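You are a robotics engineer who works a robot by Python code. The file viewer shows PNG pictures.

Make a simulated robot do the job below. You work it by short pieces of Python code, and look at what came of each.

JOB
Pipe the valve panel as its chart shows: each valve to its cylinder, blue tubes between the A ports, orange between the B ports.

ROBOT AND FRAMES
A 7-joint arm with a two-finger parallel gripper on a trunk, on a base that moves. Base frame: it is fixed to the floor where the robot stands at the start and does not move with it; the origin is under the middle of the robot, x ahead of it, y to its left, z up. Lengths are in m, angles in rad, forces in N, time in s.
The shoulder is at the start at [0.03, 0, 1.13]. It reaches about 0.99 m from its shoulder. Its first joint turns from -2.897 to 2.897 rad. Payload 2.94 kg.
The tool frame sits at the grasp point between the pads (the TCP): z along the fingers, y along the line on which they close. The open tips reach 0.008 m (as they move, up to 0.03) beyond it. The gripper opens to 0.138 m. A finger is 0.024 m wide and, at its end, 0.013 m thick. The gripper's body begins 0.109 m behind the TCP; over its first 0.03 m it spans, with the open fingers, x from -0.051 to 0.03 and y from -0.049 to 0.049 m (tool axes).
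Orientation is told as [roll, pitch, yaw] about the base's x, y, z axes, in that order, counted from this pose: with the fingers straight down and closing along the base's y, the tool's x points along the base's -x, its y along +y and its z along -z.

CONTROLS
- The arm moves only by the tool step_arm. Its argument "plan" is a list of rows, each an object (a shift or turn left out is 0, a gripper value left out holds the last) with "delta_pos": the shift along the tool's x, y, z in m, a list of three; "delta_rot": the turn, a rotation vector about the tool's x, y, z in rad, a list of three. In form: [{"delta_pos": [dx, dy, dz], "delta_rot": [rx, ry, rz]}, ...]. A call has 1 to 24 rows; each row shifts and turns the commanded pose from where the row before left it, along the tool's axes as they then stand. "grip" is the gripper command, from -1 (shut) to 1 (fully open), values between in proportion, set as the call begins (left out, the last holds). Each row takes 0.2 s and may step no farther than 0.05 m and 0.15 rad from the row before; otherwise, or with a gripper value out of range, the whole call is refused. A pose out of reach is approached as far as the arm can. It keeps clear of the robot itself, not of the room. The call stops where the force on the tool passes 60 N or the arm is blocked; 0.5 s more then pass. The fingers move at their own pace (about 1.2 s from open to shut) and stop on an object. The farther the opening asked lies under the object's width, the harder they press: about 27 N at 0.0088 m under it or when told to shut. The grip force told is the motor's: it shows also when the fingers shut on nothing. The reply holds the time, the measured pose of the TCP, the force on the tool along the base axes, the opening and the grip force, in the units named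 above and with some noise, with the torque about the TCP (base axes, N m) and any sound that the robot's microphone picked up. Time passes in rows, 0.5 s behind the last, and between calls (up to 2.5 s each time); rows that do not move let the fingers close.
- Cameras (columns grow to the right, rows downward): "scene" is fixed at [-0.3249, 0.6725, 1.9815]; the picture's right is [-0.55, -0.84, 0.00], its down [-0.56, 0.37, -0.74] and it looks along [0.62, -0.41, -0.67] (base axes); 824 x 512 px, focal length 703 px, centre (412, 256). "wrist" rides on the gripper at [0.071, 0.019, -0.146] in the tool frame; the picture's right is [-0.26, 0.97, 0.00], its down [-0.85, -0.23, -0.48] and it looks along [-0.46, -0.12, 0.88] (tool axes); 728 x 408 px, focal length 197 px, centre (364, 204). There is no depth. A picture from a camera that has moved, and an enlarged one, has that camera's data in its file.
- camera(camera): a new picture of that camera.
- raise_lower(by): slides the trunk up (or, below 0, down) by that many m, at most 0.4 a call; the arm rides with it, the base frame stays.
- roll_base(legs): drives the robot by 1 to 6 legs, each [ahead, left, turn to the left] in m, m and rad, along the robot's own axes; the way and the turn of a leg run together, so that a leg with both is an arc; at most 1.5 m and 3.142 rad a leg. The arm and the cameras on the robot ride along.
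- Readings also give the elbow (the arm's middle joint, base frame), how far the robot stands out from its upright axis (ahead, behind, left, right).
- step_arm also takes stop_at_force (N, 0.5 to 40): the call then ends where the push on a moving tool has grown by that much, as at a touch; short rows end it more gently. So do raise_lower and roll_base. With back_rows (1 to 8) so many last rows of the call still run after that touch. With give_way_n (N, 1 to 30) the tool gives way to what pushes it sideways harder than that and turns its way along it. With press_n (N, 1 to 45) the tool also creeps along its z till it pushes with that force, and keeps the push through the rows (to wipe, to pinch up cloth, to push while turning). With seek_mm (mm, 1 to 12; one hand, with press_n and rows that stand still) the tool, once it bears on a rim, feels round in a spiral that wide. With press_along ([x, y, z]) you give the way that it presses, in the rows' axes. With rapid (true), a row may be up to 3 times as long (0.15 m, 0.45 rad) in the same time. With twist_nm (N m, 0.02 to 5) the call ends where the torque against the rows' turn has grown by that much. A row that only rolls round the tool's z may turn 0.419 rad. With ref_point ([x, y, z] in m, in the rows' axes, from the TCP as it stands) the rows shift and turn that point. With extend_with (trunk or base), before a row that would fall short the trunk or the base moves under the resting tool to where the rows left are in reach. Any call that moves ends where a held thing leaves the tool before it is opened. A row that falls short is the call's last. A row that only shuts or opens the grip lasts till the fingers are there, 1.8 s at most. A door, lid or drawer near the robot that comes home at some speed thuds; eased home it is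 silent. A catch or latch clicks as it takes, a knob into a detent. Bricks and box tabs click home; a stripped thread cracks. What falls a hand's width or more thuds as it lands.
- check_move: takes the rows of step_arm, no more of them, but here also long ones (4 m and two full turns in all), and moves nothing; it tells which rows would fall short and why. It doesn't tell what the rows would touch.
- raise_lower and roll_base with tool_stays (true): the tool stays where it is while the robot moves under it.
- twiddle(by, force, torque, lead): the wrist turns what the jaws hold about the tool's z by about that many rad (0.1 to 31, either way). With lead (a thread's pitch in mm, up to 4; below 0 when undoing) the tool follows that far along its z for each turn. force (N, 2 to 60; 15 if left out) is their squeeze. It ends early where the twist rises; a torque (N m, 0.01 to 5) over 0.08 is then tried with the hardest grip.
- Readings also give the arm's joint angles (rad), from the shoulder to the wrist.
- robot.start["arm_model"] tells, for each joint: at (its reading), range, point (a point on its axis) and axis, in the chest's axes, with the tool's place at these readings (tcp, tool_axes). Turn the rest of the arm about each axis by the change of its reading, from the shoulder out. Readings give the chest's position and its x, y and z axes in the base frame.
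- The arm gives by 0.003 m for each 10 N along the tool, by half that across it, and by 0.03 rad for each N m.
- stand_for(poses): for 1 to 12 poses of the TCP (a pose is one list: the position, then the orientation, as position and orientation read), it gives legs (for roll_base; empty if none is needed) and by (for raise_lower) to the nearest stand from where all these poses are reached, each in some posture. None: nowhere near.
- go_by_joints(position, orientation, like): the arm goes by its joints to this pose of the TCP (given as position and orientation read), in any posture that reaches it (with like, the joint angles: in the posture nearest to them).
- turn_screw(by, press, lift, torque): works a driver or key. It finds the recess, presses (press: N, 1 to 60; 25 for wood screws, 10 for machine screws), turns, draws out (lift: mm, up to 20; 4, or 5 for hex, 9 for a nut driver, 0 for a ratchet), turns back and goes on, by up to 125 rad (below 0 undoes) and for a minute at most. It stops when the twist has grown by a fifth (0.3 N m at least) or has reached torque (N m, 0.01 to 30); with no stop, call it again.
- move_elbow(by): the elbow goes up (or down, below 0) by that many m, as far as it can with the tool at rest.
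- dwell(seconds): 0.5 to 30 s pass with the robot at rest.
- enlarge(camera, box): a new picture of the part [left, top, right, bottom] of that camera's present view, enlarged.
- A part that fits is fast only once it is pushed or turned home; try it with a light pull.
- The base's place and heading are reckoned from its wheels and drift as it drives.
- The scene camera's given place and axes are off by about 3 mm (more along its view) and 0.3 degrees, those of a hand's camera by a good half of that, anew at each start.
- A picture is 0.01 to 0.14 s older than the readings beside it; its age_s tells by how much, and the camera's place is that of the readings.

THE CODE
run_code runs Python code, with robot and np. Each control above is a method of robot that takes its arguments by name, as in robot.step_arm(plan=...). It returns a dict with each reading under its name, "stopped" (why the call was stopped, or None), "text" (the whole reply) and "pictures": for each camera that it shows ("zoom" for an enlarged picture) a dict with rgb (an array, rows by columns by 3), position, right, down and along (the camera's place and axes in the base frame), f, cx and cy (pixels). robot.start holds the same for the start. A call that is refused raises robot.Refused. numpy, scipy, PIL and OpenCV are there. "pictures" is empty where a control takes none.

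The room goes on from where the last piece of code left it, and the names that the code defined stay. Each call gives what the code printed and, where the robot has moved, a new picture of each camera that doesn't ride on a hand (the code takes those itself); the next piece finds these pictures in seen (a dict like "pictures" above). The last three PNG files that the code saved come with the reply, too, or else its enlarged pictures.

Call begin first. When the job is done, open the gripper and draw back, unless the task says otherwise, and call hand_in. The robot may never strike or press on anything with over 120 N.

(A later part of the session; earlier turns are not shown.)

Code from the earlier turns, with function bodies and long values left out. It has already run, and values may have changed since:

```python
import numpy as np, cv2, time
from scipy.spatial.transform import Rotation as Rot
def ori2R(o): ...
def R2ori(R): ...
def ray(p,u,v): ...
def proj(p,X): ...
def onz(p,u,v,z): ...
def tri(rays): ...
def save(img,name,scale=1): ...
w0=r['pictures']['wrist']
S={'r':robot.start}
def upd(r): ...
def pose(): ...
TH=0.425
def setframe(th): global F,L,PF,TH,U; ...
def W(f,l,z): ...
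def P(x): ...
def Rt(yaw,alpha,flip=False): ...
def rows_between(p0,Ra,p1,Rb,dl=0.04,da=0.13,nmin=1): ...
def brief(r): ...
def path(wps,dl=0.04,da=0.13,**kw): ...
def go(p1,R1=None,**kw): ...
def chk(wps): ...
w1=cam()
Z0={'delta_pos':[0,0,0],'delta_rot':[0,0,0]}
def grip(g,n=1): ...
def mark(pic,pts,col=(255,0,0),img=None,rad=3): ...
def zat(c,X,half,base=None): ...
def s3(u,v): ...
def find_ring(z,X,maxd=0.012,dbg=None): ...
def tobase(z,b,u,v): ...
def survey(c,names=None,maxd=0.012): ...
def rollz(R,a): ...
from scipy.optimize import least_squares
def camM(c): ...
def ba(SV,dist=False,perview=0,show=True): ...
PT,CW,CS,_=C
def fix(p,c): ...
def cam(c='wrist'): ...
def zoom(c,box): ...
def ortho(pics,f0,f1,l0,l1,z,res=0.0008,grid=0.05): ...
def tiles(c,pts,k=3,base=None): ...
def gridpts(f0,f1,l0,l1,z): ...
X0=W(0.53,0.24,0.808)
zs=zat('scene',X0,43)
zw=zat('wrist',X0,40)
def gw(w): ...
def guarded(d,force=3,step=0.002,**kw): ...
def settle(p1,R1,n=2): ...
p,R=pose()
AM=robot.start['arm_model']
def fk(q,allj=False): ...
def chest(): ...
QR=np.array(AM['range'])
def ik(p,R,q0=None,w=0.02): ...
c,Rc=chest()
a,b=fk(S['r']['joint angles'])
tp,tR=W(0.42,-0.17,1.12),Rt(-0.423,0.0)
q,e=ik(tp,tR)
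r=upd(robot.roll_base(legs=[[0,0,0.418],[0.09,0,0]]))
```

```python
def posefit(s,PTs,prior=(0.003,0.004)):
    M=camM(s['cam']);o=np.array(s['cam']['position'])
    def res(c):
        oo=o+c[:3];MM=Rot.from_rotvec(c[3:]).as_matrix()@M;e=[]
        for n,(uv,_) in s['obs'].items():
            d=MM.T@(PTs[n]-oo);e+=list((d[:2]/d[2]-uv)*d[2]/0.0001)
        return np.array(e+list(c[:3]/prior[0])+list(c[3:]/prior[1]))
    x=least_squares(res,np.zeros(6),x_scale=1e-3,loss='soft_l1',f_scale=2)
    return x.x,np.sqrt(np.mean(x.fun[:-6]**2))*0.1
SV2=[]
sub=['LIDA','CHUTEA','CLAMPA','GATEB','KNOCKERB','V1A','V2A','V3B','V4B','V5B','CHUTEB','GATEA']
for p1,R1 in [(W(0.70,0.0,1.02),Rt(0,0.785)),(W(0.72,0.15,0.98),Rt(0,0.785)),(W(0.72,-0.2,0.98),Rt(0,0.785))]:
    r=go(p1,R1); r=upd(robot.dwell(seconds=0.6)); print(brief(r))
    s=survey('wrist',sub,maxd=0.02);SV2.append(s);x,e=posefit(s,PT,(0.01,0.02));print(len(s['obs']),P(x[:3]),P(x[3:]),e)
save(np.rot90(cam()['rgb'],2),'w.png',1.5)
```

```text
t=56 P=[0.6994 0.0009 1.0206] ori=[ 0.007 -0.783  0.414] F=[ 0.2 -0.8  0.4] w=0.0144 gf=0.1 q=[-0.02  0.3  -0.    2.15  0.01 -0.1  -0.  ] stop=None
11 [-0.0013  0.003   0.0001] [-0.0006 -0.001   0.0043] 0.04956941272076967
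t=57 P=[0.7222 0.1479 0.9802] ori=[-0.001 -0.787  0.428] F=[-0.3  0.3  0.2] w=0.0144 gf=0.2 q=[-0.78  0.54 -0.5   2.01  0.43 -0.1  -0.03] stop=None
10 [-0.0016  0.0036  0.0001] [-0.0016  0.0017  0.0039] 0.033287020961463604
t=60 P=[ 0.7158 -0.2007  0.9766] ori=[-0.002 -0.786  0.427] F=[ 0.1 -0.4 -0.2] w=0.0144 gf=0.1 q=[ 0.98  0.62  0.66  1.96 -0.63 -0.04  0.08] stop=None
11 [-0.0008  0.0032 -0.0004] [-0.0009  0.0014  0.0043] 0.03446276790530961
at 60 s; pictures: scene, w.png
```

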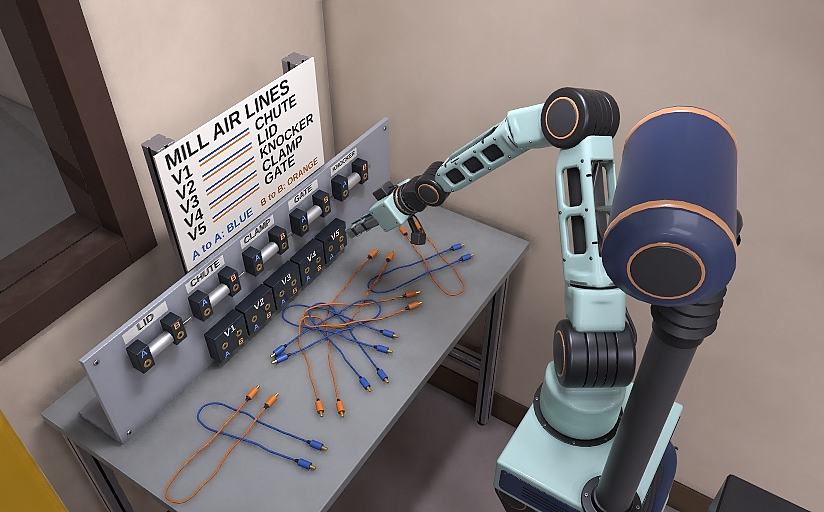

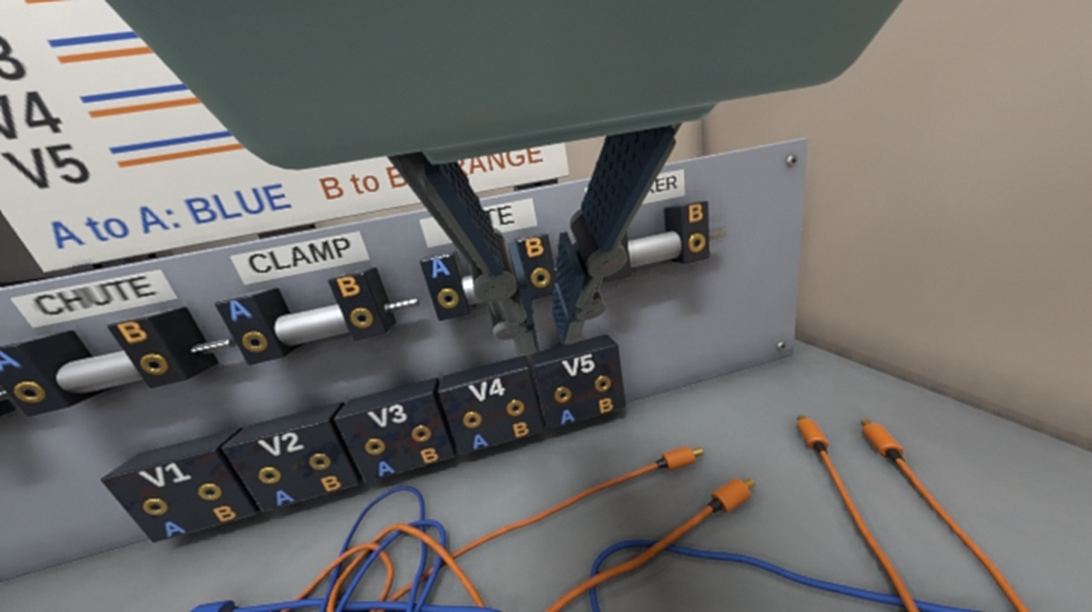

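```python
piv=W(0.56,0,0);sh=W(-0.0012,0.0033,0);Rd=Rot.from_euler('z',-0.0042).as_matrix()
def room2rk(X): return Rd@(np.array(X)-sh-piv)+piv
PT={k:room2rk(v) for k,v in PT.items()}
O=room2rk(np.zeros(3));setframe(0.423-0.0042)
def W(f,l,z): return O+PF@np.array([f,l,z])
def P(x): return (np.asarray(x)-O)@PF
def V(x): return np.asarray(x)@PF
def fix(p,c):
    p=dict(p);cc=CS if c=='scene' else CW
    M=camM(p);o=np.array(p['position'])+M@cc[:3];M=M@Rot.from_rotvec(cc[3:]).as_matrix()
    if c=='scene': o=room2rk(o);M=Rd@M
    p['position']=o;p['right'],p['down'],p['along']=M.T;return p
sc=fix(robot.start['pictures']['scene'],'scene')
def brief(r):
    p=P(r['position']);f=V(r['ft_force'])
    return f"t={r['time']:.0f} P={p} ori={np.array(r['orientation'])-[0,0,TH]} F={np.round(f,1)} w={r['grip_width']:.4f} gf={r['grasp_force']} q={np.round(r['joint angles'],2)} stop={r['stopped']}"
def ortho(pics,f0,f1,l0,l1,z,res=0.0008,grid=0.05):
    H=int((f1-f0)/res);Wd=int((l1-l0)/res)
    ff,ll=np.meshgrid(f1-(np.arange(H)+.5)*res,l1-(np.arange(Wd)+.5)*res,indexing='ij')
    X=O+ff[...,None]*F+ll[...,None]*L+z*U
    out=np.zeros((H,Wd,3),np.uint8)
    for p in pics:
        uv=proj(p,X).astype(np.float32)-0.5;h,w=p['rgb'].shape[:2]
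        ok=(uv[...,0]>=0)&(uv[...,0]<=w-1)&(uv[...,1]>=0)&(uv[...,1]<=h-1)&((X-p['position'])@p['along']>0)
        im=cv2.remap(p['rgb'],uv[...,0],uv[...,1],cv2.INTER_LINEAR);out[ok]=im[ok]
    if grid:
        for f in np.arange(np.ceil(f0/grid)*grid,f1,grid):
            y=int((f1-f)/res);cv2.putText(out,f'{f:.2f}',(0,y+4),0,0.4,(255,255,0),1)
            for l in np.arange(np.ceil(l0/grid)*grid,l1,grid): cv2.circle(out,(int((l1-l)/res),y),1,(255,255,0),-1)
        for l in np.arange(np.ceil(l0/grid)*grid,l1,grid): cv2.putText(out,f'{l:.2f}',(int((l1-l)/res)-16,H-4),0,0.4,(255,255,0),1)
    return out
ZP=0.8068
def score(rgb,col):
    b=cv2.GaussianBlur(rgb.astype(np.float32),(0,0),0.7);R_,G_,B_=b[...,0],b[...,1],b[...,2]
    if col=='b':return np.minimum(B_-G_,(B_-R_)*0.8)
    if col=='o':return R_-G_-0.8*np.maximum(0,(G_-B_)-(R_-G_)*0.9)
    return (G_-B_)-1.2*np.maximum(0,R_-G_-40)
RB,LB,RP,LP=0.0069,0.025,0.003,0.012
def circ(c,a,s,r,n=36):
    e1=np.cross(a,[0.01,0.02,1.]);e1/=np.linalg.norm(e1);e2=np.cross(a,e1);t=np.arange(n)*2*np.pi/n
    return c+a*s+r*(np.cos(t)[:,None]*e1+np.sin(t)[:,None]*e2)
def parts(c,a): # c: middle of body, a: toward pin
    h=LB/2
    return {'body':np.vstack([circ(c,a,-h,RB-.0007),circ(c,a,-h+.0007,RB),circ(c,a,h-.0007,RB),circ(c,a,h,RB-.0007)]),
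            'pin':np.vstack([circ(c,a,h,RP),circ(c,a,h+LP-.0008,RP),circ(c,a,h+LP,RP-.0008)]),
            'rel':np.vstack([circ(c,a,-h,0.0045),circ(c,a,-h-0.0075,0.003)])}
def hull(pic,X):
    uv=proj(pic,X);return cv2.convexHull(uv.astype(np.float32),returnPoints=False)[:,0],uv
def drawplug(pic,c,a,img=None,col=(0,255,0)):
    im=pic['rgb'].copy() if img is None else img
    for k,X in parts(c,a).items():
        i,uv=hull(pic,X);cv2.polylines(im,[np.round((uv[i]-0.5)*16).astype(np.int32)],True,col,1,cv2.LINE_AA,4)
    return im
from scipy.ndimage import map_coordinates
def fitplug(pics,col,f,x0,sig,ranges=(0.005,0.004,0.003,0.002,0.0012,0.0008,0.0008)):
    x=np.array(x0,float);x0=x.copy();SC=[{'body':score(p['rgb'],col),'pin':score(p['rgb'],'y')} for p in pics]
    for rg in ranges:
        c,a=f(x);pa=parts(c,a);M=[];tot=0
        for j,p in enumerate(pics):
            pp=p['f']/((c-p['position'])@p['along']);Hs={}
            for k in pa:
                i,uv=hull(p,pa[k]);Hs[k]=(i,uv)
            for k in('body','pin'):
                i,uv=Hs[k];cen=uv.mean(0);poly=uv[i];nx=np.roll(i,-1);seg=np.linalg.norm(uv[nx]-poly,axis=1);cum=np.concatenate([[0],np.cumsum(seg)])
                for s in np.arange(0,cum[-1],0.001*pp):
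                    m=np.searchsorted(cum,s,side='right')-1;t=(s-cum[m])/max(seg[m],1e-9);q=poly[m]*(1-t)+uv[nx[m]]*t
                    d=(uv[nx[m]]-poly[m])/max(seg[m],1e-9);n=np.array([d[1],-d[0]]);n=n if n@(q-cen)>0 else -n
                    if any(cv2.pointPolygonTest(Hs[o][1][Hs[o][0]].astype(np.float32),(float(q[0]),float(q[1])),True)>-0.0004*pp for o in pa if o!=k and not(k=='pin' and o=='rel')):continue
                    tot+=1
                    ts=np.arange(-rg*pp-2,rg*pp+2.01,0.5);pts=q+ts[:,None]*n-0.5
                    v=map_coordinates(SC[j][k],[pts[:,1],pts[:,0]],order=1,mode='nearest');g=v[:-8]-v[8:];tm=ts[4:-4]
                    if len(g)==0:continue
                    g=g*(v[:-8]>25)*(v[8:]<0.7*v[:-8]);b=np.argmax(g*(1-0.3*np.abs(tm)/(rg*pp)))
                    if g[b]<12:continue
                    wv=np.clip(g[max(0,b-4):b+5],0,None);e=(wv*tm[max(0,b-4):b+5]).sum()/wv.sum()
                    M.append((j,k,i[m],nx[m],t,n,q+e*n,pp))
        if len(M)<8:return x,9,0
        def res(x):
            pa=parts(*f(x));UV=[{k:proj(p,pa[k]) for k in('body','pin')} for p in pics]
            e=[(UV[j][k][i0]*(1-t)+UV[j][k][i1]*t-q)@n/pp/0.0003 for j,k,i0,i1,t,n,q,pp in M]
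            return np.concatenate([e,(x-x0)/sig])
        s=least_squares(res,x,x_scale=sig,loss='cauchy',f_scale=max(0.7,rg/0.0015),max_nfev=15);x=s.x
    e=s.fun[:len(M)]*0.3
    return x,float(np.median(np.abs(e))),float((np.abs(e)<0.4).sum()/tot)
def dirv(psi,pit=0): return (np.cos(psi)*F+np.sin(psi)*L)*np.cos(pit)+U*np.sin(pit)
def ftab(x): return W(x[0],x[1],x[3]),dirv(x[2],x[4])
def detect(pics,f0=0.43,f1=0.85,l0=-0.56,l1=0.47,res=0.0006):
    im=ortho(pics,f0,f1,l0,l1,ZP,res,0);out=[];y=score(im,'y')>30
    for col in 'bo':
        m=(score(im,col)>(35 if col=='b' else 45)).astype(np.uint8);k=int(0.0095/res)
        m=cv2.morphologyEx(m,cv2.MORPH_OPEN,cv2.getStructuringElement(cv2.MORPH_ELLIPSE,(k,k)))
        n,lab,st,ce=cv2.connectedComponentsWithStats(m)
        for i in range(1,n):
            if st[i,4]*res**2<1.6e-4:continue
            yy,xx=np.nonzero(y);d=np.stack([yy-ce[i][1],xx-ce[i][0]],1)*res;rr=np.linalg.norm(d,axis=1);d=d[(rr>0.010)&(rr<0.026)]
            if len(d)<15:continue
            yy,xx=np.nonzero(lab==i);w_,v_=np.linalg.eigh(np.cov(np.stack([yy,xx])));ax=v_[:,1]
            d=d[np.abs(d@v_[:,0])<0.008]
            if len(d)<10:continue
            if np.median(d@ax)<0:ax=-ax
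            dm=d[d@ax>0].mean(0)
            out.append((col,f1-(ce[i][1]+.5)*res,l1-(ce[i][0]+.5)*res,np.arctan2(-dm[1],-dm[0])))
    return out
r=go(W(0.55,-0.05,1.15),Rt(0,0.3));print(brief(r))
r=upd(robot.raise_lower(by=-0.22,tool_stays=True));print(brief(r),r['chest position'],r['robot x, y, heading'],r['stands out'])
TS=tiles('scene',gridpts(0.45,0.83,-0.54,0.45,0.8),k=3.5);print(len(TS))
D=detect(TS)
for d in D:print(d[0],np.round(d[1:3],3),round(np.degrees(d[3])))
save(ortho(TS,0.42,0.88,-0.56,0.47,ZP,0.0007),'a.png')
```

```text
t=64 P=[ 0.5528 -0.0483  1.1544] ori=[-0.005  -0.302  -0.0008] F=[ 0.2  0.2 -0.5] w=0.0144 gf=0.1 q=[ 0.42 -0.06  0.28  1.95  0.07  0.95 -0.17] stop=None
t=64 P=[ 0.5526 -0.0488  1.1544] ori=[-0.004  -0.299  -0.0008] F=[-0.4 -0.7  0.1] w=0.0144 gf=0.0 q=[ 0.42 -0.06  0.28  1.94  0.07  0.96 -0.17] stop=None [0.0828, 0.0358, 1.1264] [0.0827, 0.0393, 0.413] [0.484, 0.283, 0.283, 0.283]
5
b [0.746 0.071] 81
b [0.728 0.084] 67
b [ 0.59  -0.427] -121
b [ 0.576 -0.095] -173
b [ 0.562 -0.052] -170
b [ 0.551 -0.406] -120
b [0.542 0.043] 154
b [0.535 0.213] -172
b [0.528 0.257] -173
b [0.524 0.006] 154
o [ 0.754 -0.294] -91
o [ 0.74  -0.408] -29
o [ 0.717 -0.446] -30
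o [0.719 0.187] -86
o [ 0.712 -0.309] -80
o [0.674 0.181] -90
o [ 0.598 -0.224] -129
o [0.584 0.139] 138
o [ 0.573 -0.197] -121
o [0.549 0.117] 138
at 64 s; pictures: scene, a.png
```

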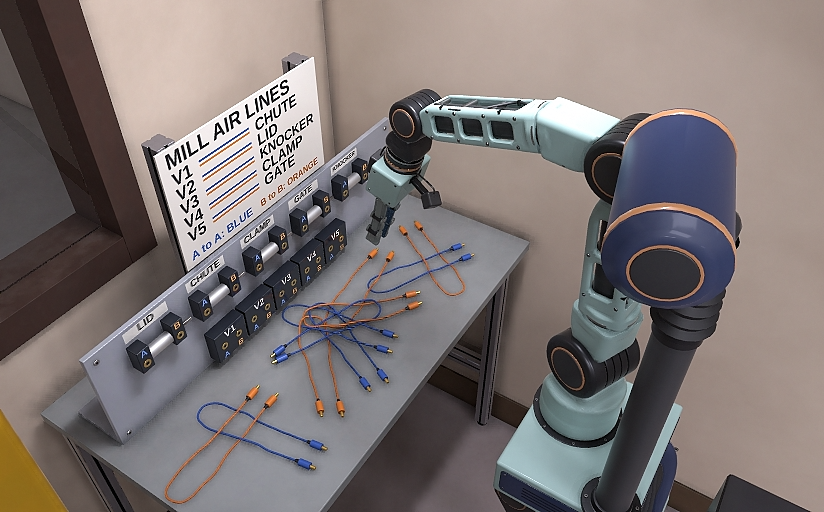

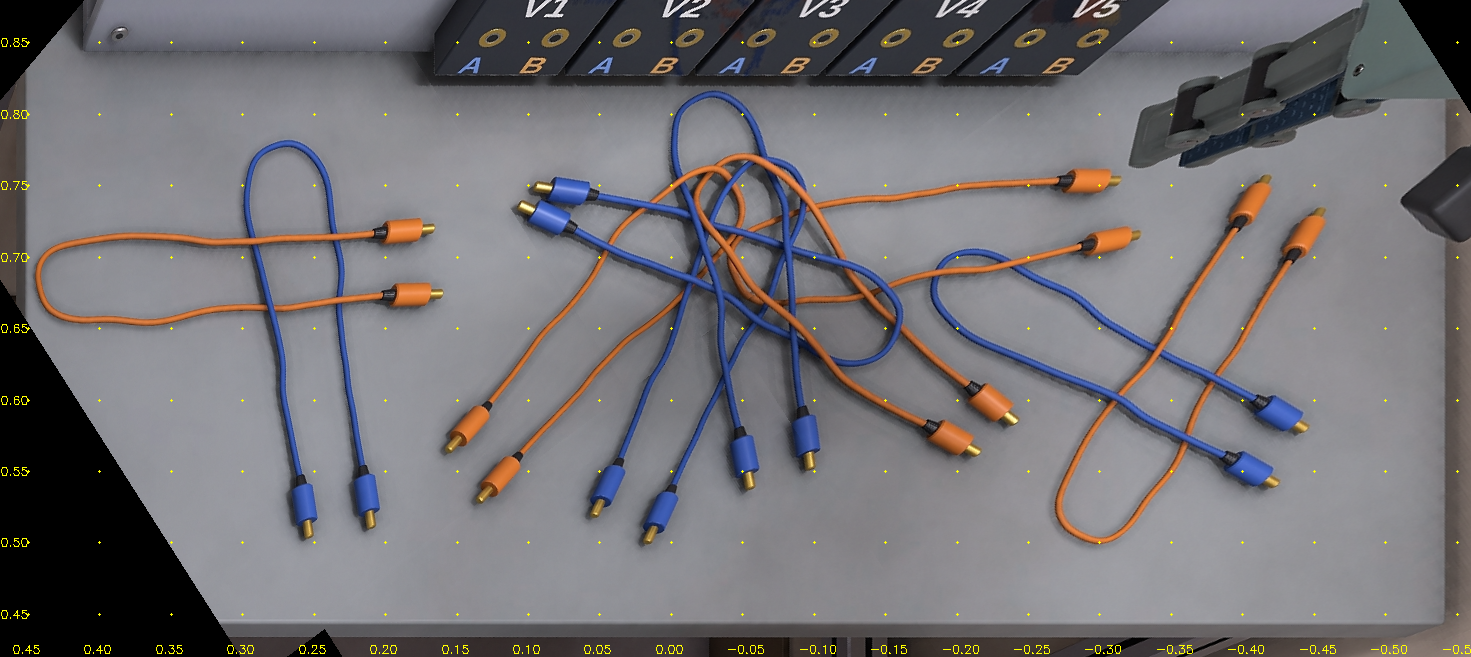

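```python
print(r['text'])
z=zat('scene',W(0.71,-0.05,0.81),45)
save(z['rgb'],'a.png',1.7)
```

```text
time: 64.1
position: [0.5262, 0.1798, 1.1544]
orientation: [-0.004, -0.299, 0.418]
ft_force: [-0.1, -0.8, 0.1]
ft_torque: [0.03, -0.02, 0.02]
grip_width: 0.0144
grasp_force: 0.0
joint angles: [0.421, -0.059, 0.279, 1.941, 0.068, 0.962, -0.173]
elbow: [0.1237, 0.0594, 1.4873]
out of reach, approached as far as the arm can: row 1
trunk travel left (down, up): [-0.345, 0.109]
robot x, y, heading: [0.0827, 0.0393, 0.413]
stands out: [0.484, 0.283, 0.283, 0.283]
chest position: [0.0828, 0.0358, 1.1264]
chest axes: [[0.9157, 0.4018, 0.0], [-0.4018, 0.9157, 0.0], [0.0, 0.0, 1.0]]
at 64 s; pictures: a.png
```

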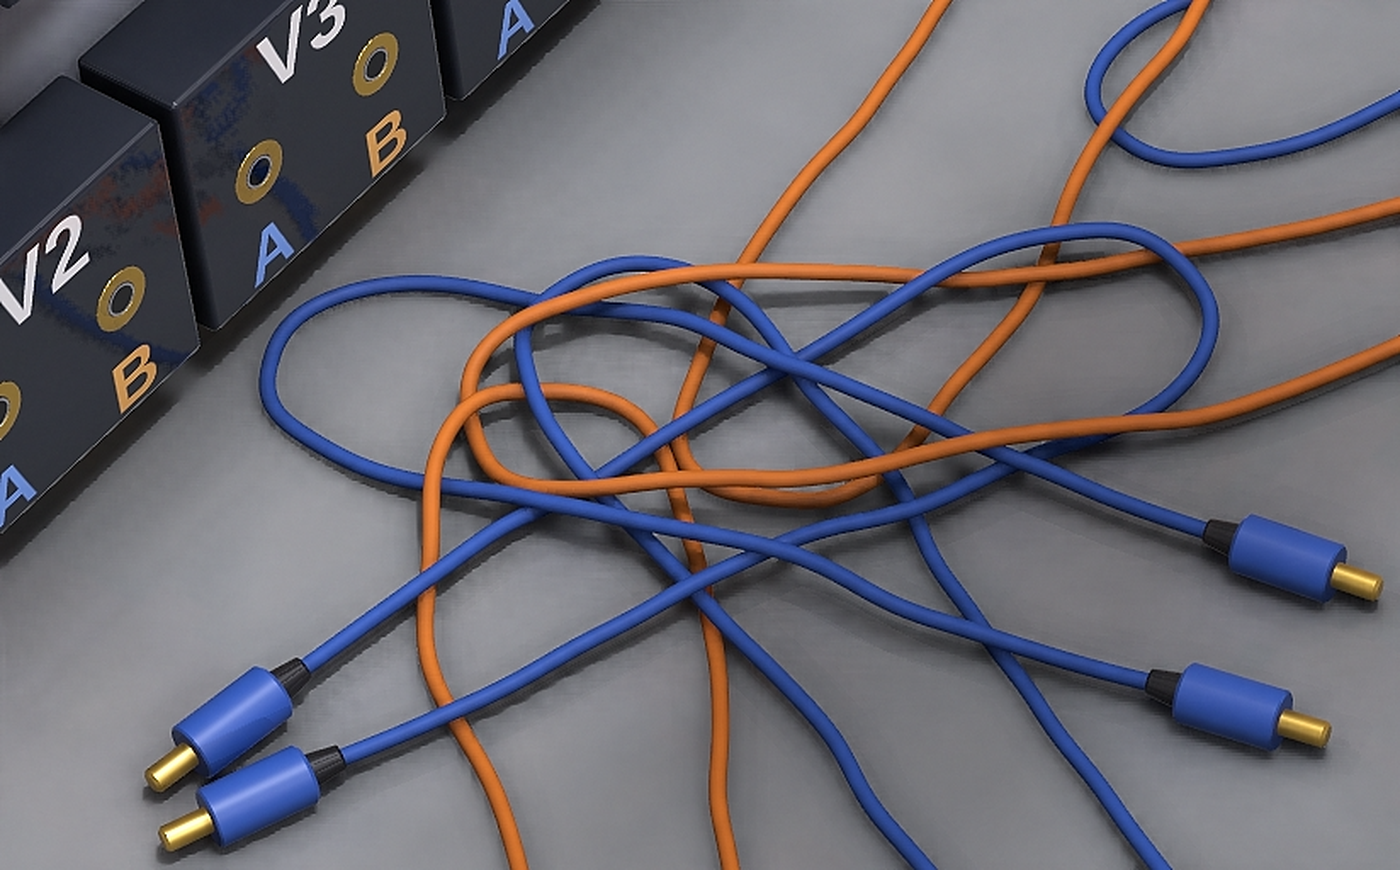

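```python
for q in [(440,0),(725,335)]: print('wall',P(onz(w0,q[0]/2,q[1]/2,0.0)))
for q in [(1097,0),(1125,85)]: print('fence',P(onz(w0,q[0]/2,q[1]/2,0.0)),P(onz(w0,q[0]/2,q[1]/2,0.1)))
for q in [(430,385),(530,445)]: print('wall',P(onz(sc,*q,0.0)))
o,d=ray(w0,1400/2,213/2);o2,d2=ray(w1,728-200/2,408-470/2)
n1=np.cross(d,U);n2=np.cross(d2,U);X=np.linalg.solve(np.array([n1,n2,U]),np.array([n1@o,n2@o2,1]));print('post',P(X))
r=upd(robot.raise_lower(by=-0.21));print(brief(r),r['chest position'],r['robot x, y, heading'],r['stands out'])
r=go(W(0.60,0.1,1.0),Rt(0,0.3));print(brief(r))
def gpose(c,psi,alpha=np.pi/4,clear=0.0006,back=0.0185):
    # TCP pose for a plug with body middle c, heading psi
    R=Rt(psi,alpha);a=dirv(psi)
    if alpha==0: return np.array([c[0],c[1],c[2]-0.0068+0.0282+clear]),R
    corner=c+a*(LB/2-back);corner[2]=c[2]-0.0068+clear
    return corner-R@np.array([0.012,0,0.0285]),R
for d in D:
    p1,R1=gpose(W(d[1],d[2],ZP),d[3]);q,e=ik(p1,R1);p2,R2=gpose(W(d[1],d[2],ZP),d[3],0);q2,e2=ik(p2,R2)
    print(d[0],np.round(d[1:3],3),round(np.degrees(d[3])),np.round(q,2),round(e,3),'|',np.round(q2,2),round(e2,3))
```

```text
wall [-0.7258 -0.5546  0.    ]
wall [ 0.5259 -0.5533  0.    ]
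fence [0.4373 0.869  0.    ] [0.4185 0.796  0.1   ]
fence [ 0.689   0.8809 -0.    ] [0.6535 0.8071 0.1   ]
wall [ 0.7305 -0.5545  0.    ]
wall [ 0.334 -0.524  0.   ]
post [ 0.1271 -0.266   1.    ]
t=67 P=[ 0.5543 -0.0483  0.9431] ori=[-0.004  -0.299  -0.0008] F=[ 0.4  0.1 -0.4] w=0.0144 gf=0.0 q=[ 0.42 -0.06  0.28  1.94  0.07  0.97 -0.17] stop=None [0.0824, 0.0362, 0.915] [0.0827, 0.0393, 0.413] [0.485, 0.283, 0.283, 0.283]
t=69 P=[0.5984 0.102  1.002 ] ori=[-0.005  -0.298  -0.0028] F=[-0.3 -0.3 -0.3] w=0.0144 gf=0.0 q=[ 0.2   0.08  0.49  1.62 -0.14  1.16  0.32] stop=None
b [0.746 0.071] 81 [ 0.26  0.79  0.06  1.23  0.78  1.29 -1.93] 0.0 | [-0.12  0.8   0.    0.99 -0.    1.36 -1.3 ] 0.0
b [0.728 0.084] 67 [ 0.24  0.6   0.06  1.58  0.91  1.01 -1.9 ] 0.0 | [-0.14  0.74  0.    1.09 -0.    1.31 -1.03] 0.0
b [ 0.59  -0.427] -121 [ 0.36  0.86 -0.07  1.11 -0.75  1.37  1.93] 0.0 | [ 0.73  0.82 -0.    0.95  0.    1.37  1.38] 0.0
b [ 0.576 -0.095] -173 [-0.04  0.95 -0.3   0.97 -0.01  1.96  2.78] 0.171 | [ 0.19  0.32 -0.01  1.77  0.    1.05  2.81] 0.0
b [ 0.562 -0.052] -170 [-0.11  0.91 -0.26  1.03 -0.02  1.96  2.83] 0.074 | [ 0.1   0.27 -0.01  1.84  0.    1.03  2.85] 0.0
b [ 0.551 -0.406] -120 [ 0.35  0.71 -0.06  1.37 -0.78  1.28  2.01] 0.0 | [ 0.75  0.67 -0.01  1.22  0.    1.26  1.34] 0.0
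b [0.542 0.043] 154 [ 0.09  0.8   0.03  1.21  0.26  1.87 -2.78] 0.0 | [-0.1   0.22  0.01  1.92 -0.    1.01 -2.59] 0.0
b [0.535 0.213] -172 [-0.23  0.95  0.31  0.97  0.01  1.96 -2.77] 0.168 | [-0.47  0.32  0.01  1.77 -0.    1.05 -2.8 ] 0.0
b [0.528 0.257] -173 [-0.27  0.99  0.39  0.91  0.01  1.96 -2.67] 0.193 | [-0.56  0.36  0.01  1.71 -0.    1.07 -2.71] 0.0
b [0.524 0.006] 154 [ 0.15  0.76  0.02  1.28  0.21  1.85 -2.85] 0.0 | [-0.01  0.17  0.    1.98 -0.    0.99 -2.68] 0.0
o [ 0.754 -0.294] -91 [ 0.09  0.91 -0.07  1.02 -0.78  1.22  1.73] 0.0 | [ 0.43  1.21 -0.    0.19  0.    1.72  1.15] 0.081
o [ 0.74  -0.408] -29 [ 0.65  0.59  0.07  1.6   0.21  0.18 -0.29] 0.0 | [ 0.58  1.22 -0.    0.19  0.    1.64 -0.07] 0.397
o [ 0.717 -0.446] -30 [ 0.75  0.6   0.1   1.58  0.36  0.2  -0.5 ] 0.0 | [ 0.64  1.23  0.    0.19 -0.    1.63 -0.12] 0.417
o [0.719 0.187] -86 [-0.61  1.32 -0.08  0.21 -0.65  1.96  1.92] 0.008 | [-0.31  0.79 -0.01  1.01  0.    1.35  1.8 ] 0.0
o [ 0.712 -0.309] -80 [ 0.13  0.67 -0.07  1.46 -0.91  0.92  1.74] 0.0 | [ 0.47  0.98 -0.    0.65  0.    1.51  0.91] 0.0
o [0.674 0.181] -90 [-0.64  1.05 -0.06  0.74 -0.6   1.8   2.16] 0.0 | [-0.32  0.64 -0.01  1.27  0.    1.24  1.88] 0.0
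o [ 0.598 -0.224] -129 [ 0.07  0.81 -0.05  1.2  -0.6   1.61  2.27] 0.0 | [ 0.43  0.48 -0.01  1.52  0.    1.13  1.82] 0.0
o [0.584 0.139] 138 [ 0.02  0.83  0.04  1.16  0.48  1.76 -2.46] 0.0 | [-0.29  0.37  0.01  1.7  -0.    1.07 -2.12] 0.0
o [ 0.573 -0.197] -121 [-0.    0.66 -0.04  1.47 -0.65  1.47  2.29] 0.0 | [ 0.4   0.4  -0.01  1.66  0.    1.08  1.7 ] 0.0
o [0.549 0.117] 138 [ 0.06  0.72  0.03  1.35  0.46  1.7  -2.53] 0.0 | [-0.27  0.27  0.01  1.85 -0.    1.03 -2.14] 0.0
at 69 s; pictures: scene
```

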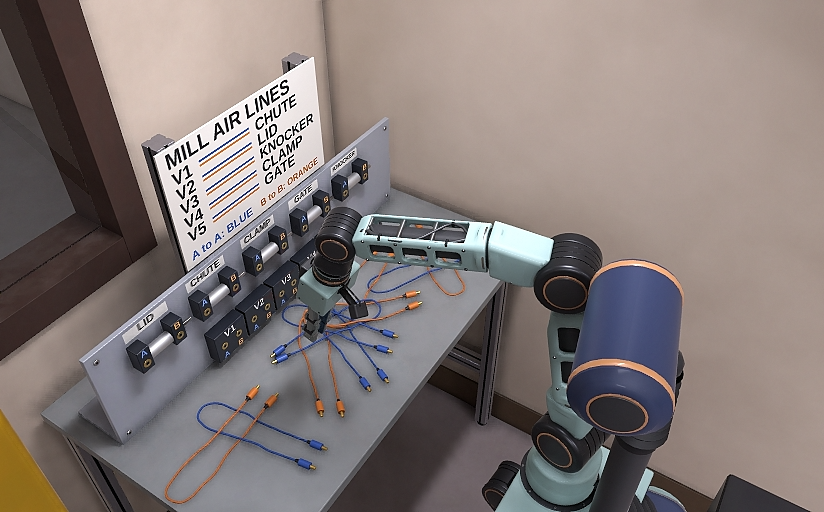

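```python
A45=np.pi/4
def armyaw(p):
    c,_=chest();d=V(p-c)-[0.03,0,0];return np.arctan2(d[1],d[0])
def unwrap(psi,p):
    ay=armyaw(p);return (psi-ay+np.pi)%(2*np.pi)-np.pi+ay
def psia():
    p,R=pose();y=V(R[:,1]);psi=unwrap(np.arctan2(-y[0],y[1]),p)
    return psi,np.arctan2(R[:,2]@dirv(psi),-R[2,2])
def flyposes(wps,dl,da):
    p,R=pose();ps,al=psia();out=[]
    for p1,ps1,al1 in wps:
        p1=np.array(p1);ps1=ps if ps1 is None else ps1;al1=al if al1 is None else al1
        n=int(max(1,np.ceil(np.linalg.norm(p1-p)/dl),np.ceil(np.hypot(ps1-ps,al1-al)/da)))
        for i in range(1,n+1):
            t=i/n;out.append((p+(p1-p)*t,Rt(ps+(ps1-ps)*t,al+(al1-al)*t)))
        p,ps,al=p1,ps1,al1
    return out
def torows(poses):
    p,R=pose();rows=[]
    for p1,R1 in poses:
        rows.append({'delta_pos':[float(x) for x in R.T@(p1-p)],'delta_rot':[float(x) for x in Rot.from_matrix(R.T@R1).as_rotvec()]});p,R=p1,R1
    return rows
class Halt(Exception):pass
def fly(wps,dl=0.03,da=0.12,**kw):
    ps=flyposes(wps,dl,da)
    for i in range(0,len(ps),24):
        rows=torows(ps[i:i+24])
        ck=robot.check_move(plan=rows)['text']
        if 'every row is in reach' not in ck: raise Halt('check: '+ck)
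        r=upd(robot.step_arm(plan=rows,**kw))
        if r['stopped'] or 'out of reach' in r['text']: raise Halt(r['text'])
    return r
def trunk(z):
    d=z-chest()[0][2]
    if abs(d)>0.01:
        r=upd(robot.raise_lower(by=float(d)))
        if r['stopped']:raise Halt(r['text'])
def look_plug(col,x,sig=(0.01,0.01,0.3,0.0007,0.03),scene=False,half=34):
    c,a=ftab(x);pics=[zat('wrist',c,half)]
    if scene:pics.append(zat('scene',c,43))
    x1,e,fr=fitplug(pics,col,ftab,x,np.array(sig))
    c,a=ftab(x1)
    print('plug',np.round(x1[[0,1,3]],4),'psi %.1f pitch %.1f err %.2f frac %.2f'%(np.degrees(x1[2]),np.degrees(x1[4]),e,fr))
    return x1,pics
def crop(pic,img,X,rad=0.045,size=400,flip=False):
    uv=proj(pic,X);pp=pic['f']/((X-pic['position'])@pic['along']);s=size/(2*rad*pp)
    M=np.array([[s,0,size/2-s*uv[0]],[0,s,size/2-s*uv[1]]]);o=cv2.warpAffine(img,M,(size,size),flags=cv2.INTER_CUBIC)
    return o[::-1,::-1] if flip else o
def showplug(pics,c,a,rad=0.04,size=400):
    return np.hstack([crop(p,drawplug(p,c,a),c,rad,size,p['rgb'].shape[1]==728) for p in pics])
trunk(1.06)
x=np.array([0.528,0.257,np.radians(187),ZP,0]);c,a=ftab(x)
p1,R1=gpose(c,x[2]);print(ik(p1,R1),psia())
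r=fly([(p1+U*0.16,x[2],0.3),(p1+U*0.05,x[2],A45)],grip=gw(0.028));print(brief(r))
r=settle(p1+U*0.05,R1,1)
x,pics=look_plug('b',x,scene=True)
save(showplug(pics,*ftab(x),size=600),'a.png')
```

```text
(array([-0.425 ,  1.2263,  0.0286,  0.808 ,  0.2047,  1.859 , -2.843 ]), np.float64(8.188405760598502e-05)) (np.float64(-0.001978264629108051), np.float64(0.29900430856355925))
t=78 P=[0.5465 0.2602 0.8792] ori=[ 0.     -0.784  -3.0188] F=[-1.1  0.4  0.8] w=0.0285 gf=0.1 q=[-0.16  1.26  0.77  0.8  -0.33  1.95 -2.53] stop=None
plug [0.5262 0.2579 0.809 ] psi 189.0 pitch -1.5 err 0.09 frac 0.80
at 79 s; pictures: scene, a.png
```

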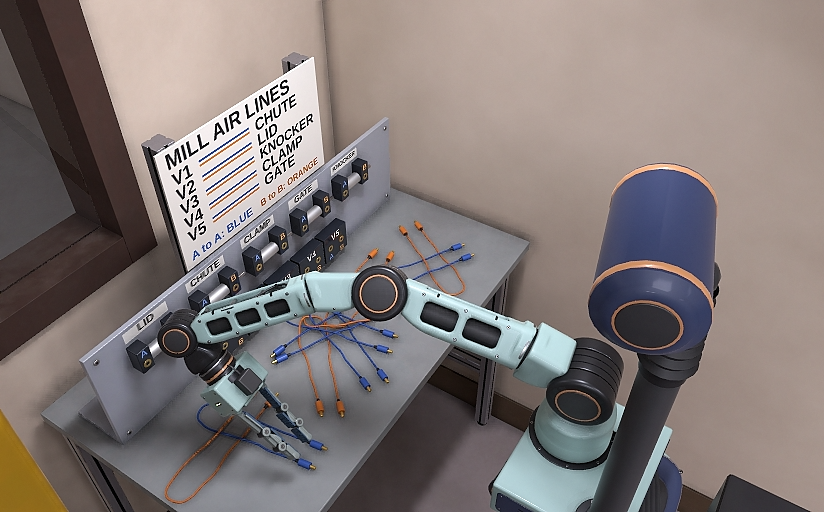

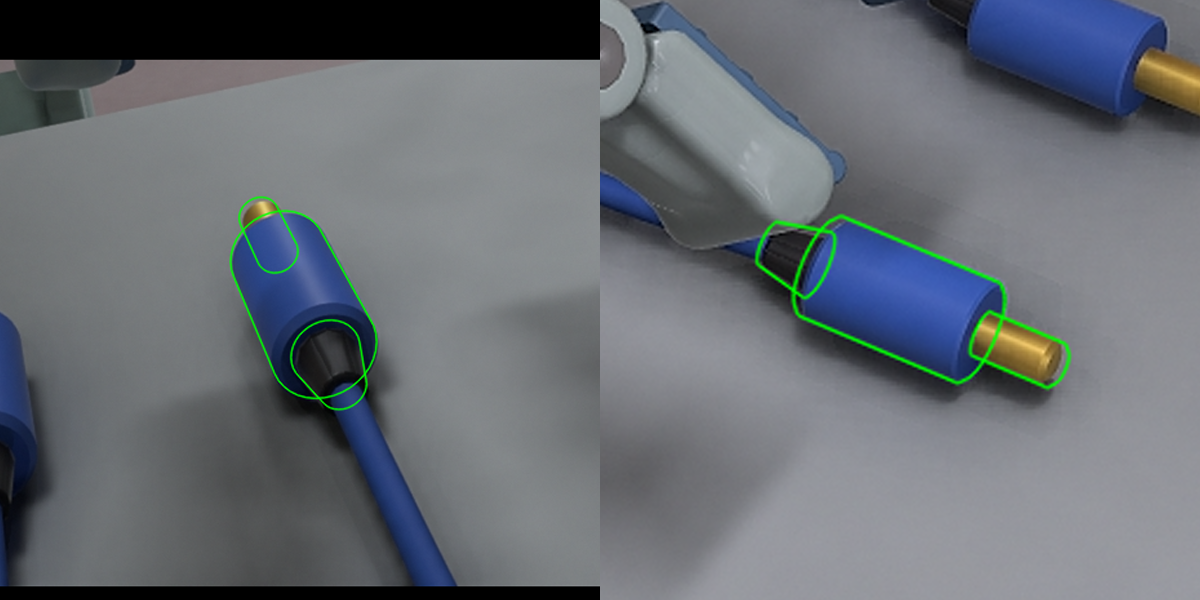

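```python
for LB,LP,RB in [(0.025,0.012,0.0069),(0.024,0.012,0.007),(0.024,0.012,0.0068),(0.024,0.011,0.007),(0.025,0.011,0.007),(0.0245,0.0115,0.0069),(0.023,0.012,0.007)]:
    o=[]
    for pp_,x0,sg in [([zs],[0.528,0.257,3.29,ZP,0],1e-4),([zw],[0.528,0.255,3.29,ZP,0],1e-3),(pics[:1],x,2e-3),(pics[1:],x,1e-4)]:
        x0=np.array(x0);x0[3]=ZP
        x1,e,fr=fitplug(pp_,'b',ftab,x0,np.array([0.01,0.01,0.3,sg,0.01]));o.append((round(x1[3],4),round(e,3),round(fr,2)))
    print(LB,LP,RB,[tuple(map(float,k)) for k in o])
```

```text
0.025 0.012 0.0069 [(0.8068, 0.037, 1.0), (0.8041, 0.061, 0.84), (0.8089, 0.036, 0.89), (0.8068, 0.044, 1.0)]
0.024 0.012 0.007 [(0.8068, 0.082, 1.0), (0.8017, 0.047, 0.97), (0.8074, 0.059, 0.9), (0.8068, 0.082, 1.0)]
0.024 0.012 0.0068 [(0.8068, 0.023, 1.0), (0.8077, 0.116, 0.91), (0.811, 0.052, 0.89), (0.8068, 0.02, 1.0)]
0.024 0.011 0.007 [(0.8068, 0.082, 1.0), (0.8056, 0.015, 1.0), (0.8074, 0.017, 0.89), (0.8068, 0.082, 1.0)]
0.025 0.011 0.007 [(0.8068, 0.09, 0.97), (0.8029, 0.037, 0.98), (0.8068, 0.011, 0.92), (0.8068, 0.092, 0.96)]
0.0245 0.0115 0.0069 [(0.8068, 0.036, 1.0), (0.8041, 0.068, 1.0), (0.8087, 0.04, 0.87), (0.8068, 0.039, 1.0)]
0.023 0.012 0.007 [(0.8068, 0.09, 0.95), (0.8055, 0.037, 0.93), (0.8079, 0.068, 0.89), (0.8068, 0.091, 0.96)]
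at 79 s; pictures: none, as the robot has not moved
```

```python
LB,LP,RB=0.024,0.0115,0.0069
def plug_in_tool(c,a):
    p,R=pose();return R.T@(c-p),R.T@a
FWD=np.array([-1,0,1])/np.sqrt(2);UPT=np.array([-1,0,-1])/np.sqrt(2);YT=np.array([0,1.,0])
def ful(v): return np.array([v@FWD,v@YT,v@UPT])
x0=x.copy();x0[3]=ZP
x,pics=look_plug('b',x0,sig=(0.01,0.01,0.3,0.0002,0.01))
c,a=ftab(x);p1,R1=gpose(c,x[2])
r=fly([(p1+U*0.012,x[2],A45)],dl=0.015);r=settle(p1+U*0.012,R1);print(brief(r))
x,pics=look_plug('b',x,sig=(0.01,0.01,0.3,0.0002,0.01))
c,a=ftab(x);p1,R1=gpose(c,x[2]);print(P(p1),P(pose()[0]))
im1=showplug(pics,c,a,size=500)
r=settle(p1+U*0.006,R1)
r=guarded(-U*0.011,2.5,0.001);print(brief(r))
p,R=pose();x[3]=p[2]-0.029+0.0069
x,pics=look_plug('b',x,sig=(0.01,0.01,0.3,0.0002,0.01))
c,a=ftab(x);ct,at=plug_in_tool(c,a);print('in tool',ful(ct),ful(at))
pics.append(zat('scene',c,43))
save(np.hstack([im1,showplug(pics,c,a,size=500)]),'a.png')
```

```text
plug [0.5271 0.258  0.8093] psi 188.4 pitch -1.6 err 0.05 frac 0.90
t=81 P=[0.5455 0.2614 0.8447] ori=[ 0.001  -0.783  -2.9918] F=[0.4 0.4 0.2] w=0.0285 gf=0.1 q=[-0.18  1.31  0.75  0.79 -0.36  1.91 -2.57] stop=None
plug [0.527  0.2586 0.8093] psi 188.5 pitch -1.0 err 0.01 frac 0.85
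[0.5449 0.2613 0.8317] [0.5455 0.2614 0.8447]
t=85 P=[0.546  0.2619 0.8296] ori=[ 0.001  -0.785  -2.9918] F=[-0.4 -0.1  0.2] w=0.0285 gf=0.1 q=[-0.19  1.34  0.74  0.78 -0.37  1.9  -2.58] stop=stopped in row 11: the force on the tool changed by as much as was asked; the commanded pose now lies on the row's line, as far along as the tool got
plug [0.5275 0.2597 0.8105] psi 188.7 pitch -0.9 err 0.01 frac 0.82
in tool [ 0.0186 -0.0007 -0.0191] [ 0.9999  0.0017 -0.0147]
at 85 s; pictures: scene, a.png
```

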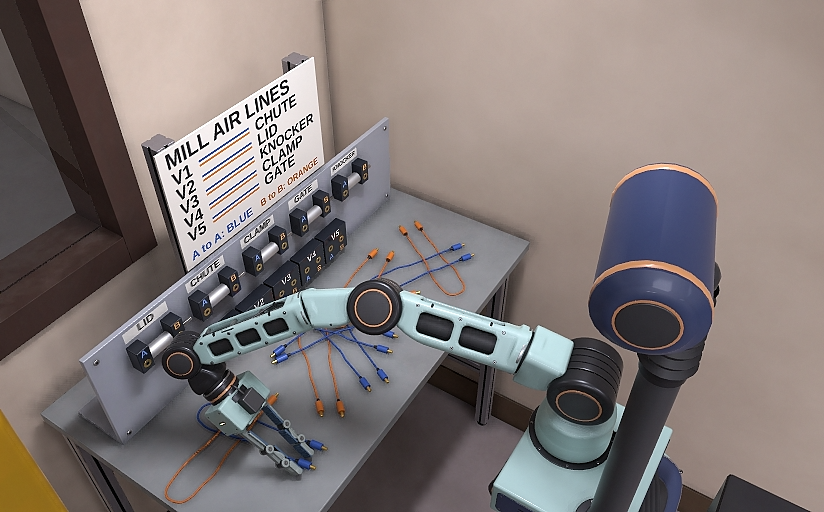

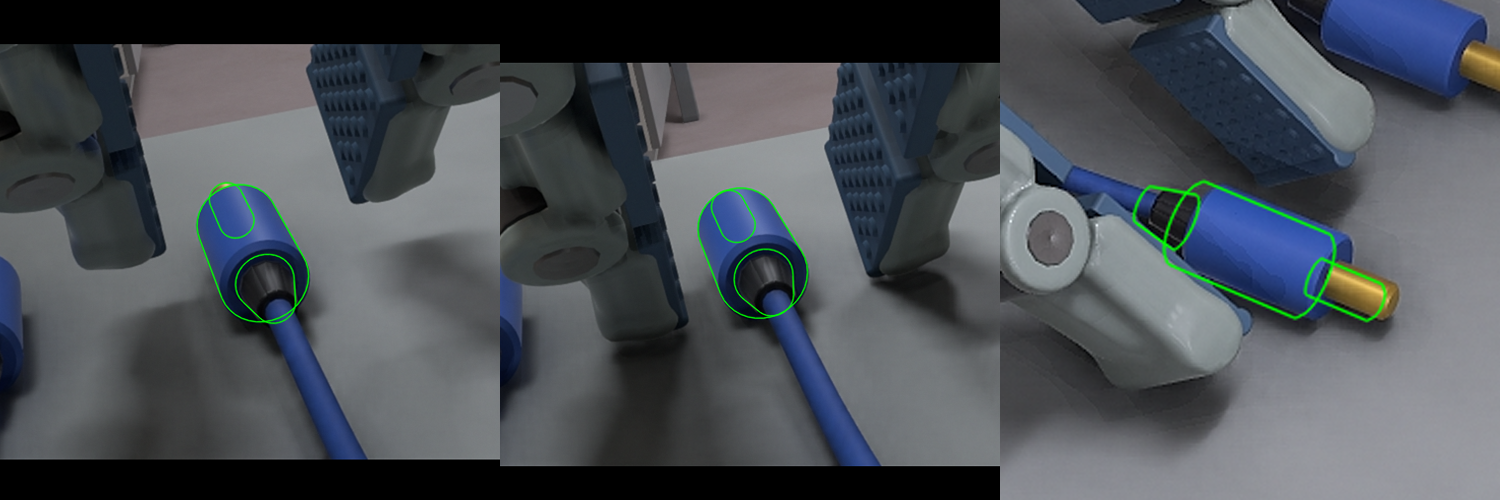

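```python
r=go(pose()[0]+U*0.0003)
r=grip(-1,1);print(brief(r));r=grip(-1,3);print(brief(r))
def fhand(x):
    p,R=pose();c=p+R@(FWD*x[0]+YT*x[1]+UPT*x[3]);a=R@((FWD*np.cos(x[2])+YT*np.sin(x[2]))*np.cos(x[4])+UPT*np.sin(x[4]));return c,a
h=np.array([0.0186,0,0,-0.0205,0])
pics=[zat('wrist',fhand(h)[0],34),zat('scene',fhand(h)[0],43)]
im1=showplug(pics,*fhand(h),size=400)
r=fly([(pose()[0]+U*0.04,None,None)],dl=0.01);print(brief(r))
pics=[zat('wrist',fhand(h)[0],34),zat('scene',fhand(h)[0],43)]
h1,e,fr=fitplug(pics,'b',fhand,h,np.array([0.004,0.002,0.05,0.002,0.1]));print(h1,e,fr)
save(np.hstack([im1,showplug(pics,*fhand(h1),size=400)]),'a.png')
```

```text
t=86 P=[0.546  0.2619 0.8296] ori=[ 0.001  -0.785  -2.9918] F=[ 0.3  1.1 -0.9] w=0.0134 gf=27.1 q=[-0.19  1.34  0.74  0.78 -0.37  1.9  -2.58] stop=None
t=87 P=[0.546  0.2619 0.8296] ori=[ 0.001  -0.785  -2.9918] F=[ 0.4  0.  -1. ] w=0.0134 gf=26.6 q=[-0.19  1.34  0.74  0.78 -0.37  1.9  -2.58] stop=None
t=89 P=[0.5447 0.2608 0.8714] ori=[ 0.001  -0.785  -2.9918] F=[ 0.3  0.6 -0.2] w=0.0134 gf=26.9 q=[-0.18  1.27  0.76  0.8  -0.34  1.95 -2.56] stop=None
[ 0.0194 -0.0011 -0.0036 -0.0208  0.038 ] 0.14339079804195762 0.5833333333333334
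at 89 s; pictures: scene, a.png
```

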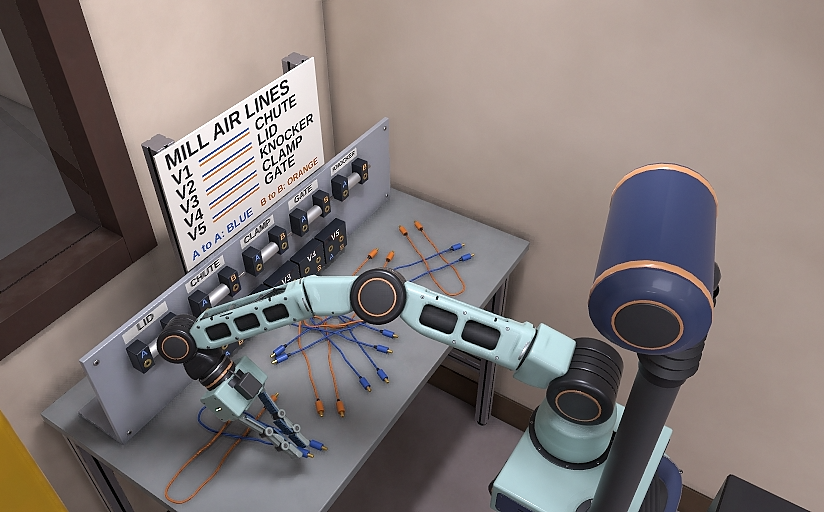

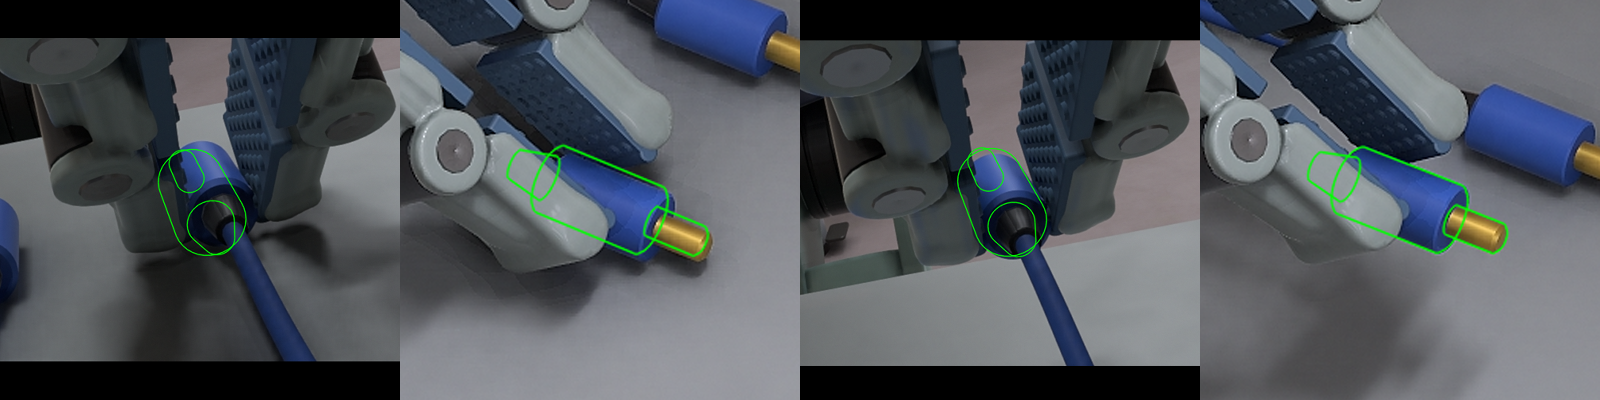

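```python
r=fly([(W(0.56,0.26,0.93),np.radians(150),None),(W(0.62,0.28,1.03),np.radians(60),None),(W(0.66,0.28,1.10),0,None)],dl=0.02,da=0.1);print(brief(r))
def sview(X=None,half=120,name='a.png',scale=1.3):
    z=zat('scene',X if X is not None else W(0.68,0,0.88),half);save(z['rgb'],name,scale);return z
z=sview(W(0.66,0.26,0.92),110)
pics=[zat('wrist',fhand(h)[0],34)]
save(showplug(pics,*fhand(h1),size=400),'b.png')
```

```text
t=97 P=[0.6592 0.2788 1.1007] ori=[ 0.     -0.785  -0.0068] F=[ 0.7 -0.5 -0.2] w=0.0134 gf=27.8 q=[-0.86  0.23 -0.2   1.76 -0.74  0.64  1.16] stop=None
at 97 s; pictures: scene, a.png, b.png
```

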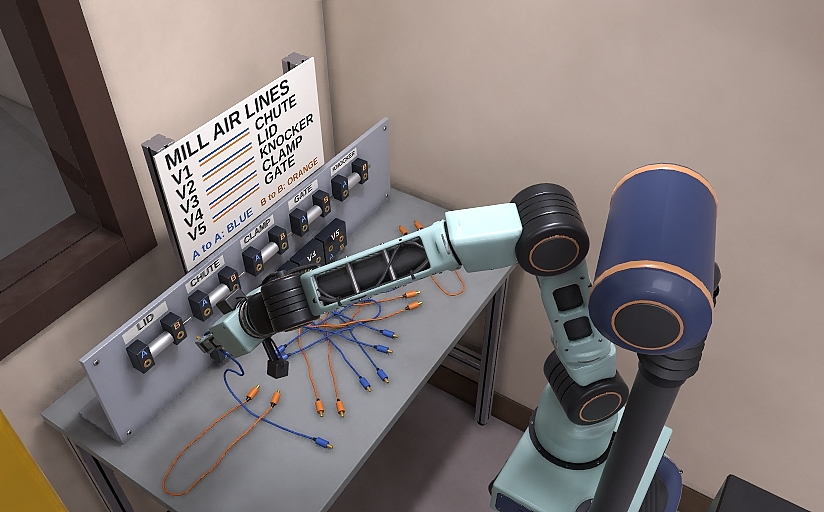

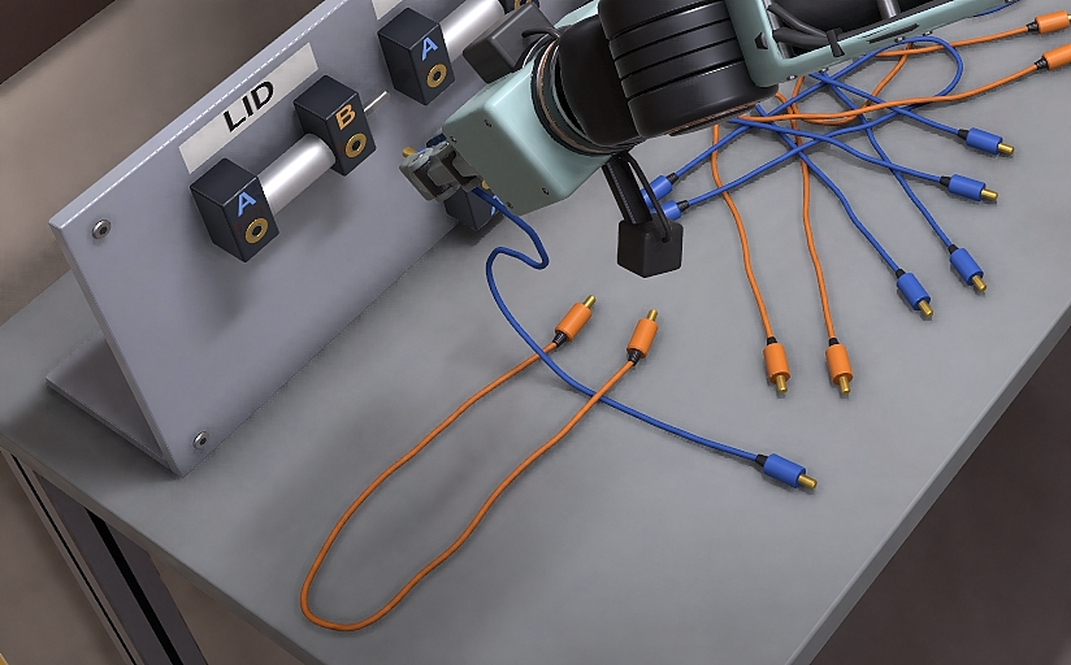

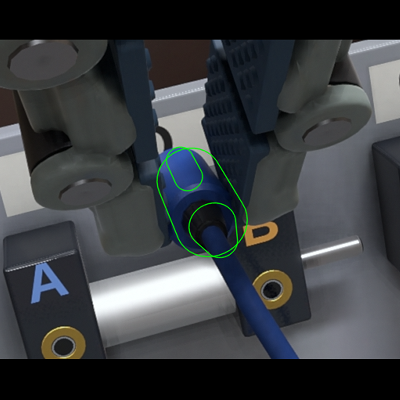

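```python
def port_pose(name,h,gap):
    # TCP pose that puts the pin tip gap before the port, plug axis along F
    R=Rt(-h[2],A45-h[4]);ct=FWD*h[0]+YT*h[1]+UPT*h[3]
    c=PT[name]-F*(LB/2+LP+gap);return c-R@ct,R
def near_ports(name,n=7):
    return sorted(PT,key=lambda k:np.linalg.norm(PT[k]-PT[name]))[:n]
USED={}
def refix(pic,x):
    p=dict(pic);Rr=Rot.from_rotvec(x[3:]).as_matrix();p['position']=p['position']+x[:3]
    for k in('right','down','along'):p[k]=Rr@p[k]
    return p
trunk(0.92)
h=np.array([0.0194,0,0,-0.0208,0.0])
p1,R1=port_pose('V2A',h,0.012)
r=fly([(p1-F*0.05+U*0.04,0,A45),(p1-F*0.02,0,A45),(p1,0,A45)],dl=0.02);r=settle(p1,R1);print(brief(r))
s=survey('wrist',near_ports('V2A',8),maxd=0.006);xc,e=posefit(s,PT,(0.0015,0.002));print(list(s['obs']),V(xc[:3]),V(xc[3:]),e)
c,a=fhand(h)
pics=[zat('wrist',c,34),zat('scene',c,43)]
save(np.hstack([crop(p,mark(p,[PT['V2A']],img=drawplug(p,c,a)),c,0.05,650,i==0) for i,p in enumerate(pics)]),'a.png')
```

```text
t=104 P=[0.7608 0.0617 0.8798] ori=[-0.009  -0.787   0.0052] F=[-0.6 -0.1 -0.6] w=0.0134 gf=26.4 q=[-0.28  0.33 -0.17  1.87 -0.32  0.17  0.44] stop=None
['V1B', 'V3A', 'V1A', 'V3B'] [-0.      0.0017 -0.0007] [0.0006 0.0003 0.001 ] 0.019872911740515746
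at 104 s; pictures: scene, a.png
```

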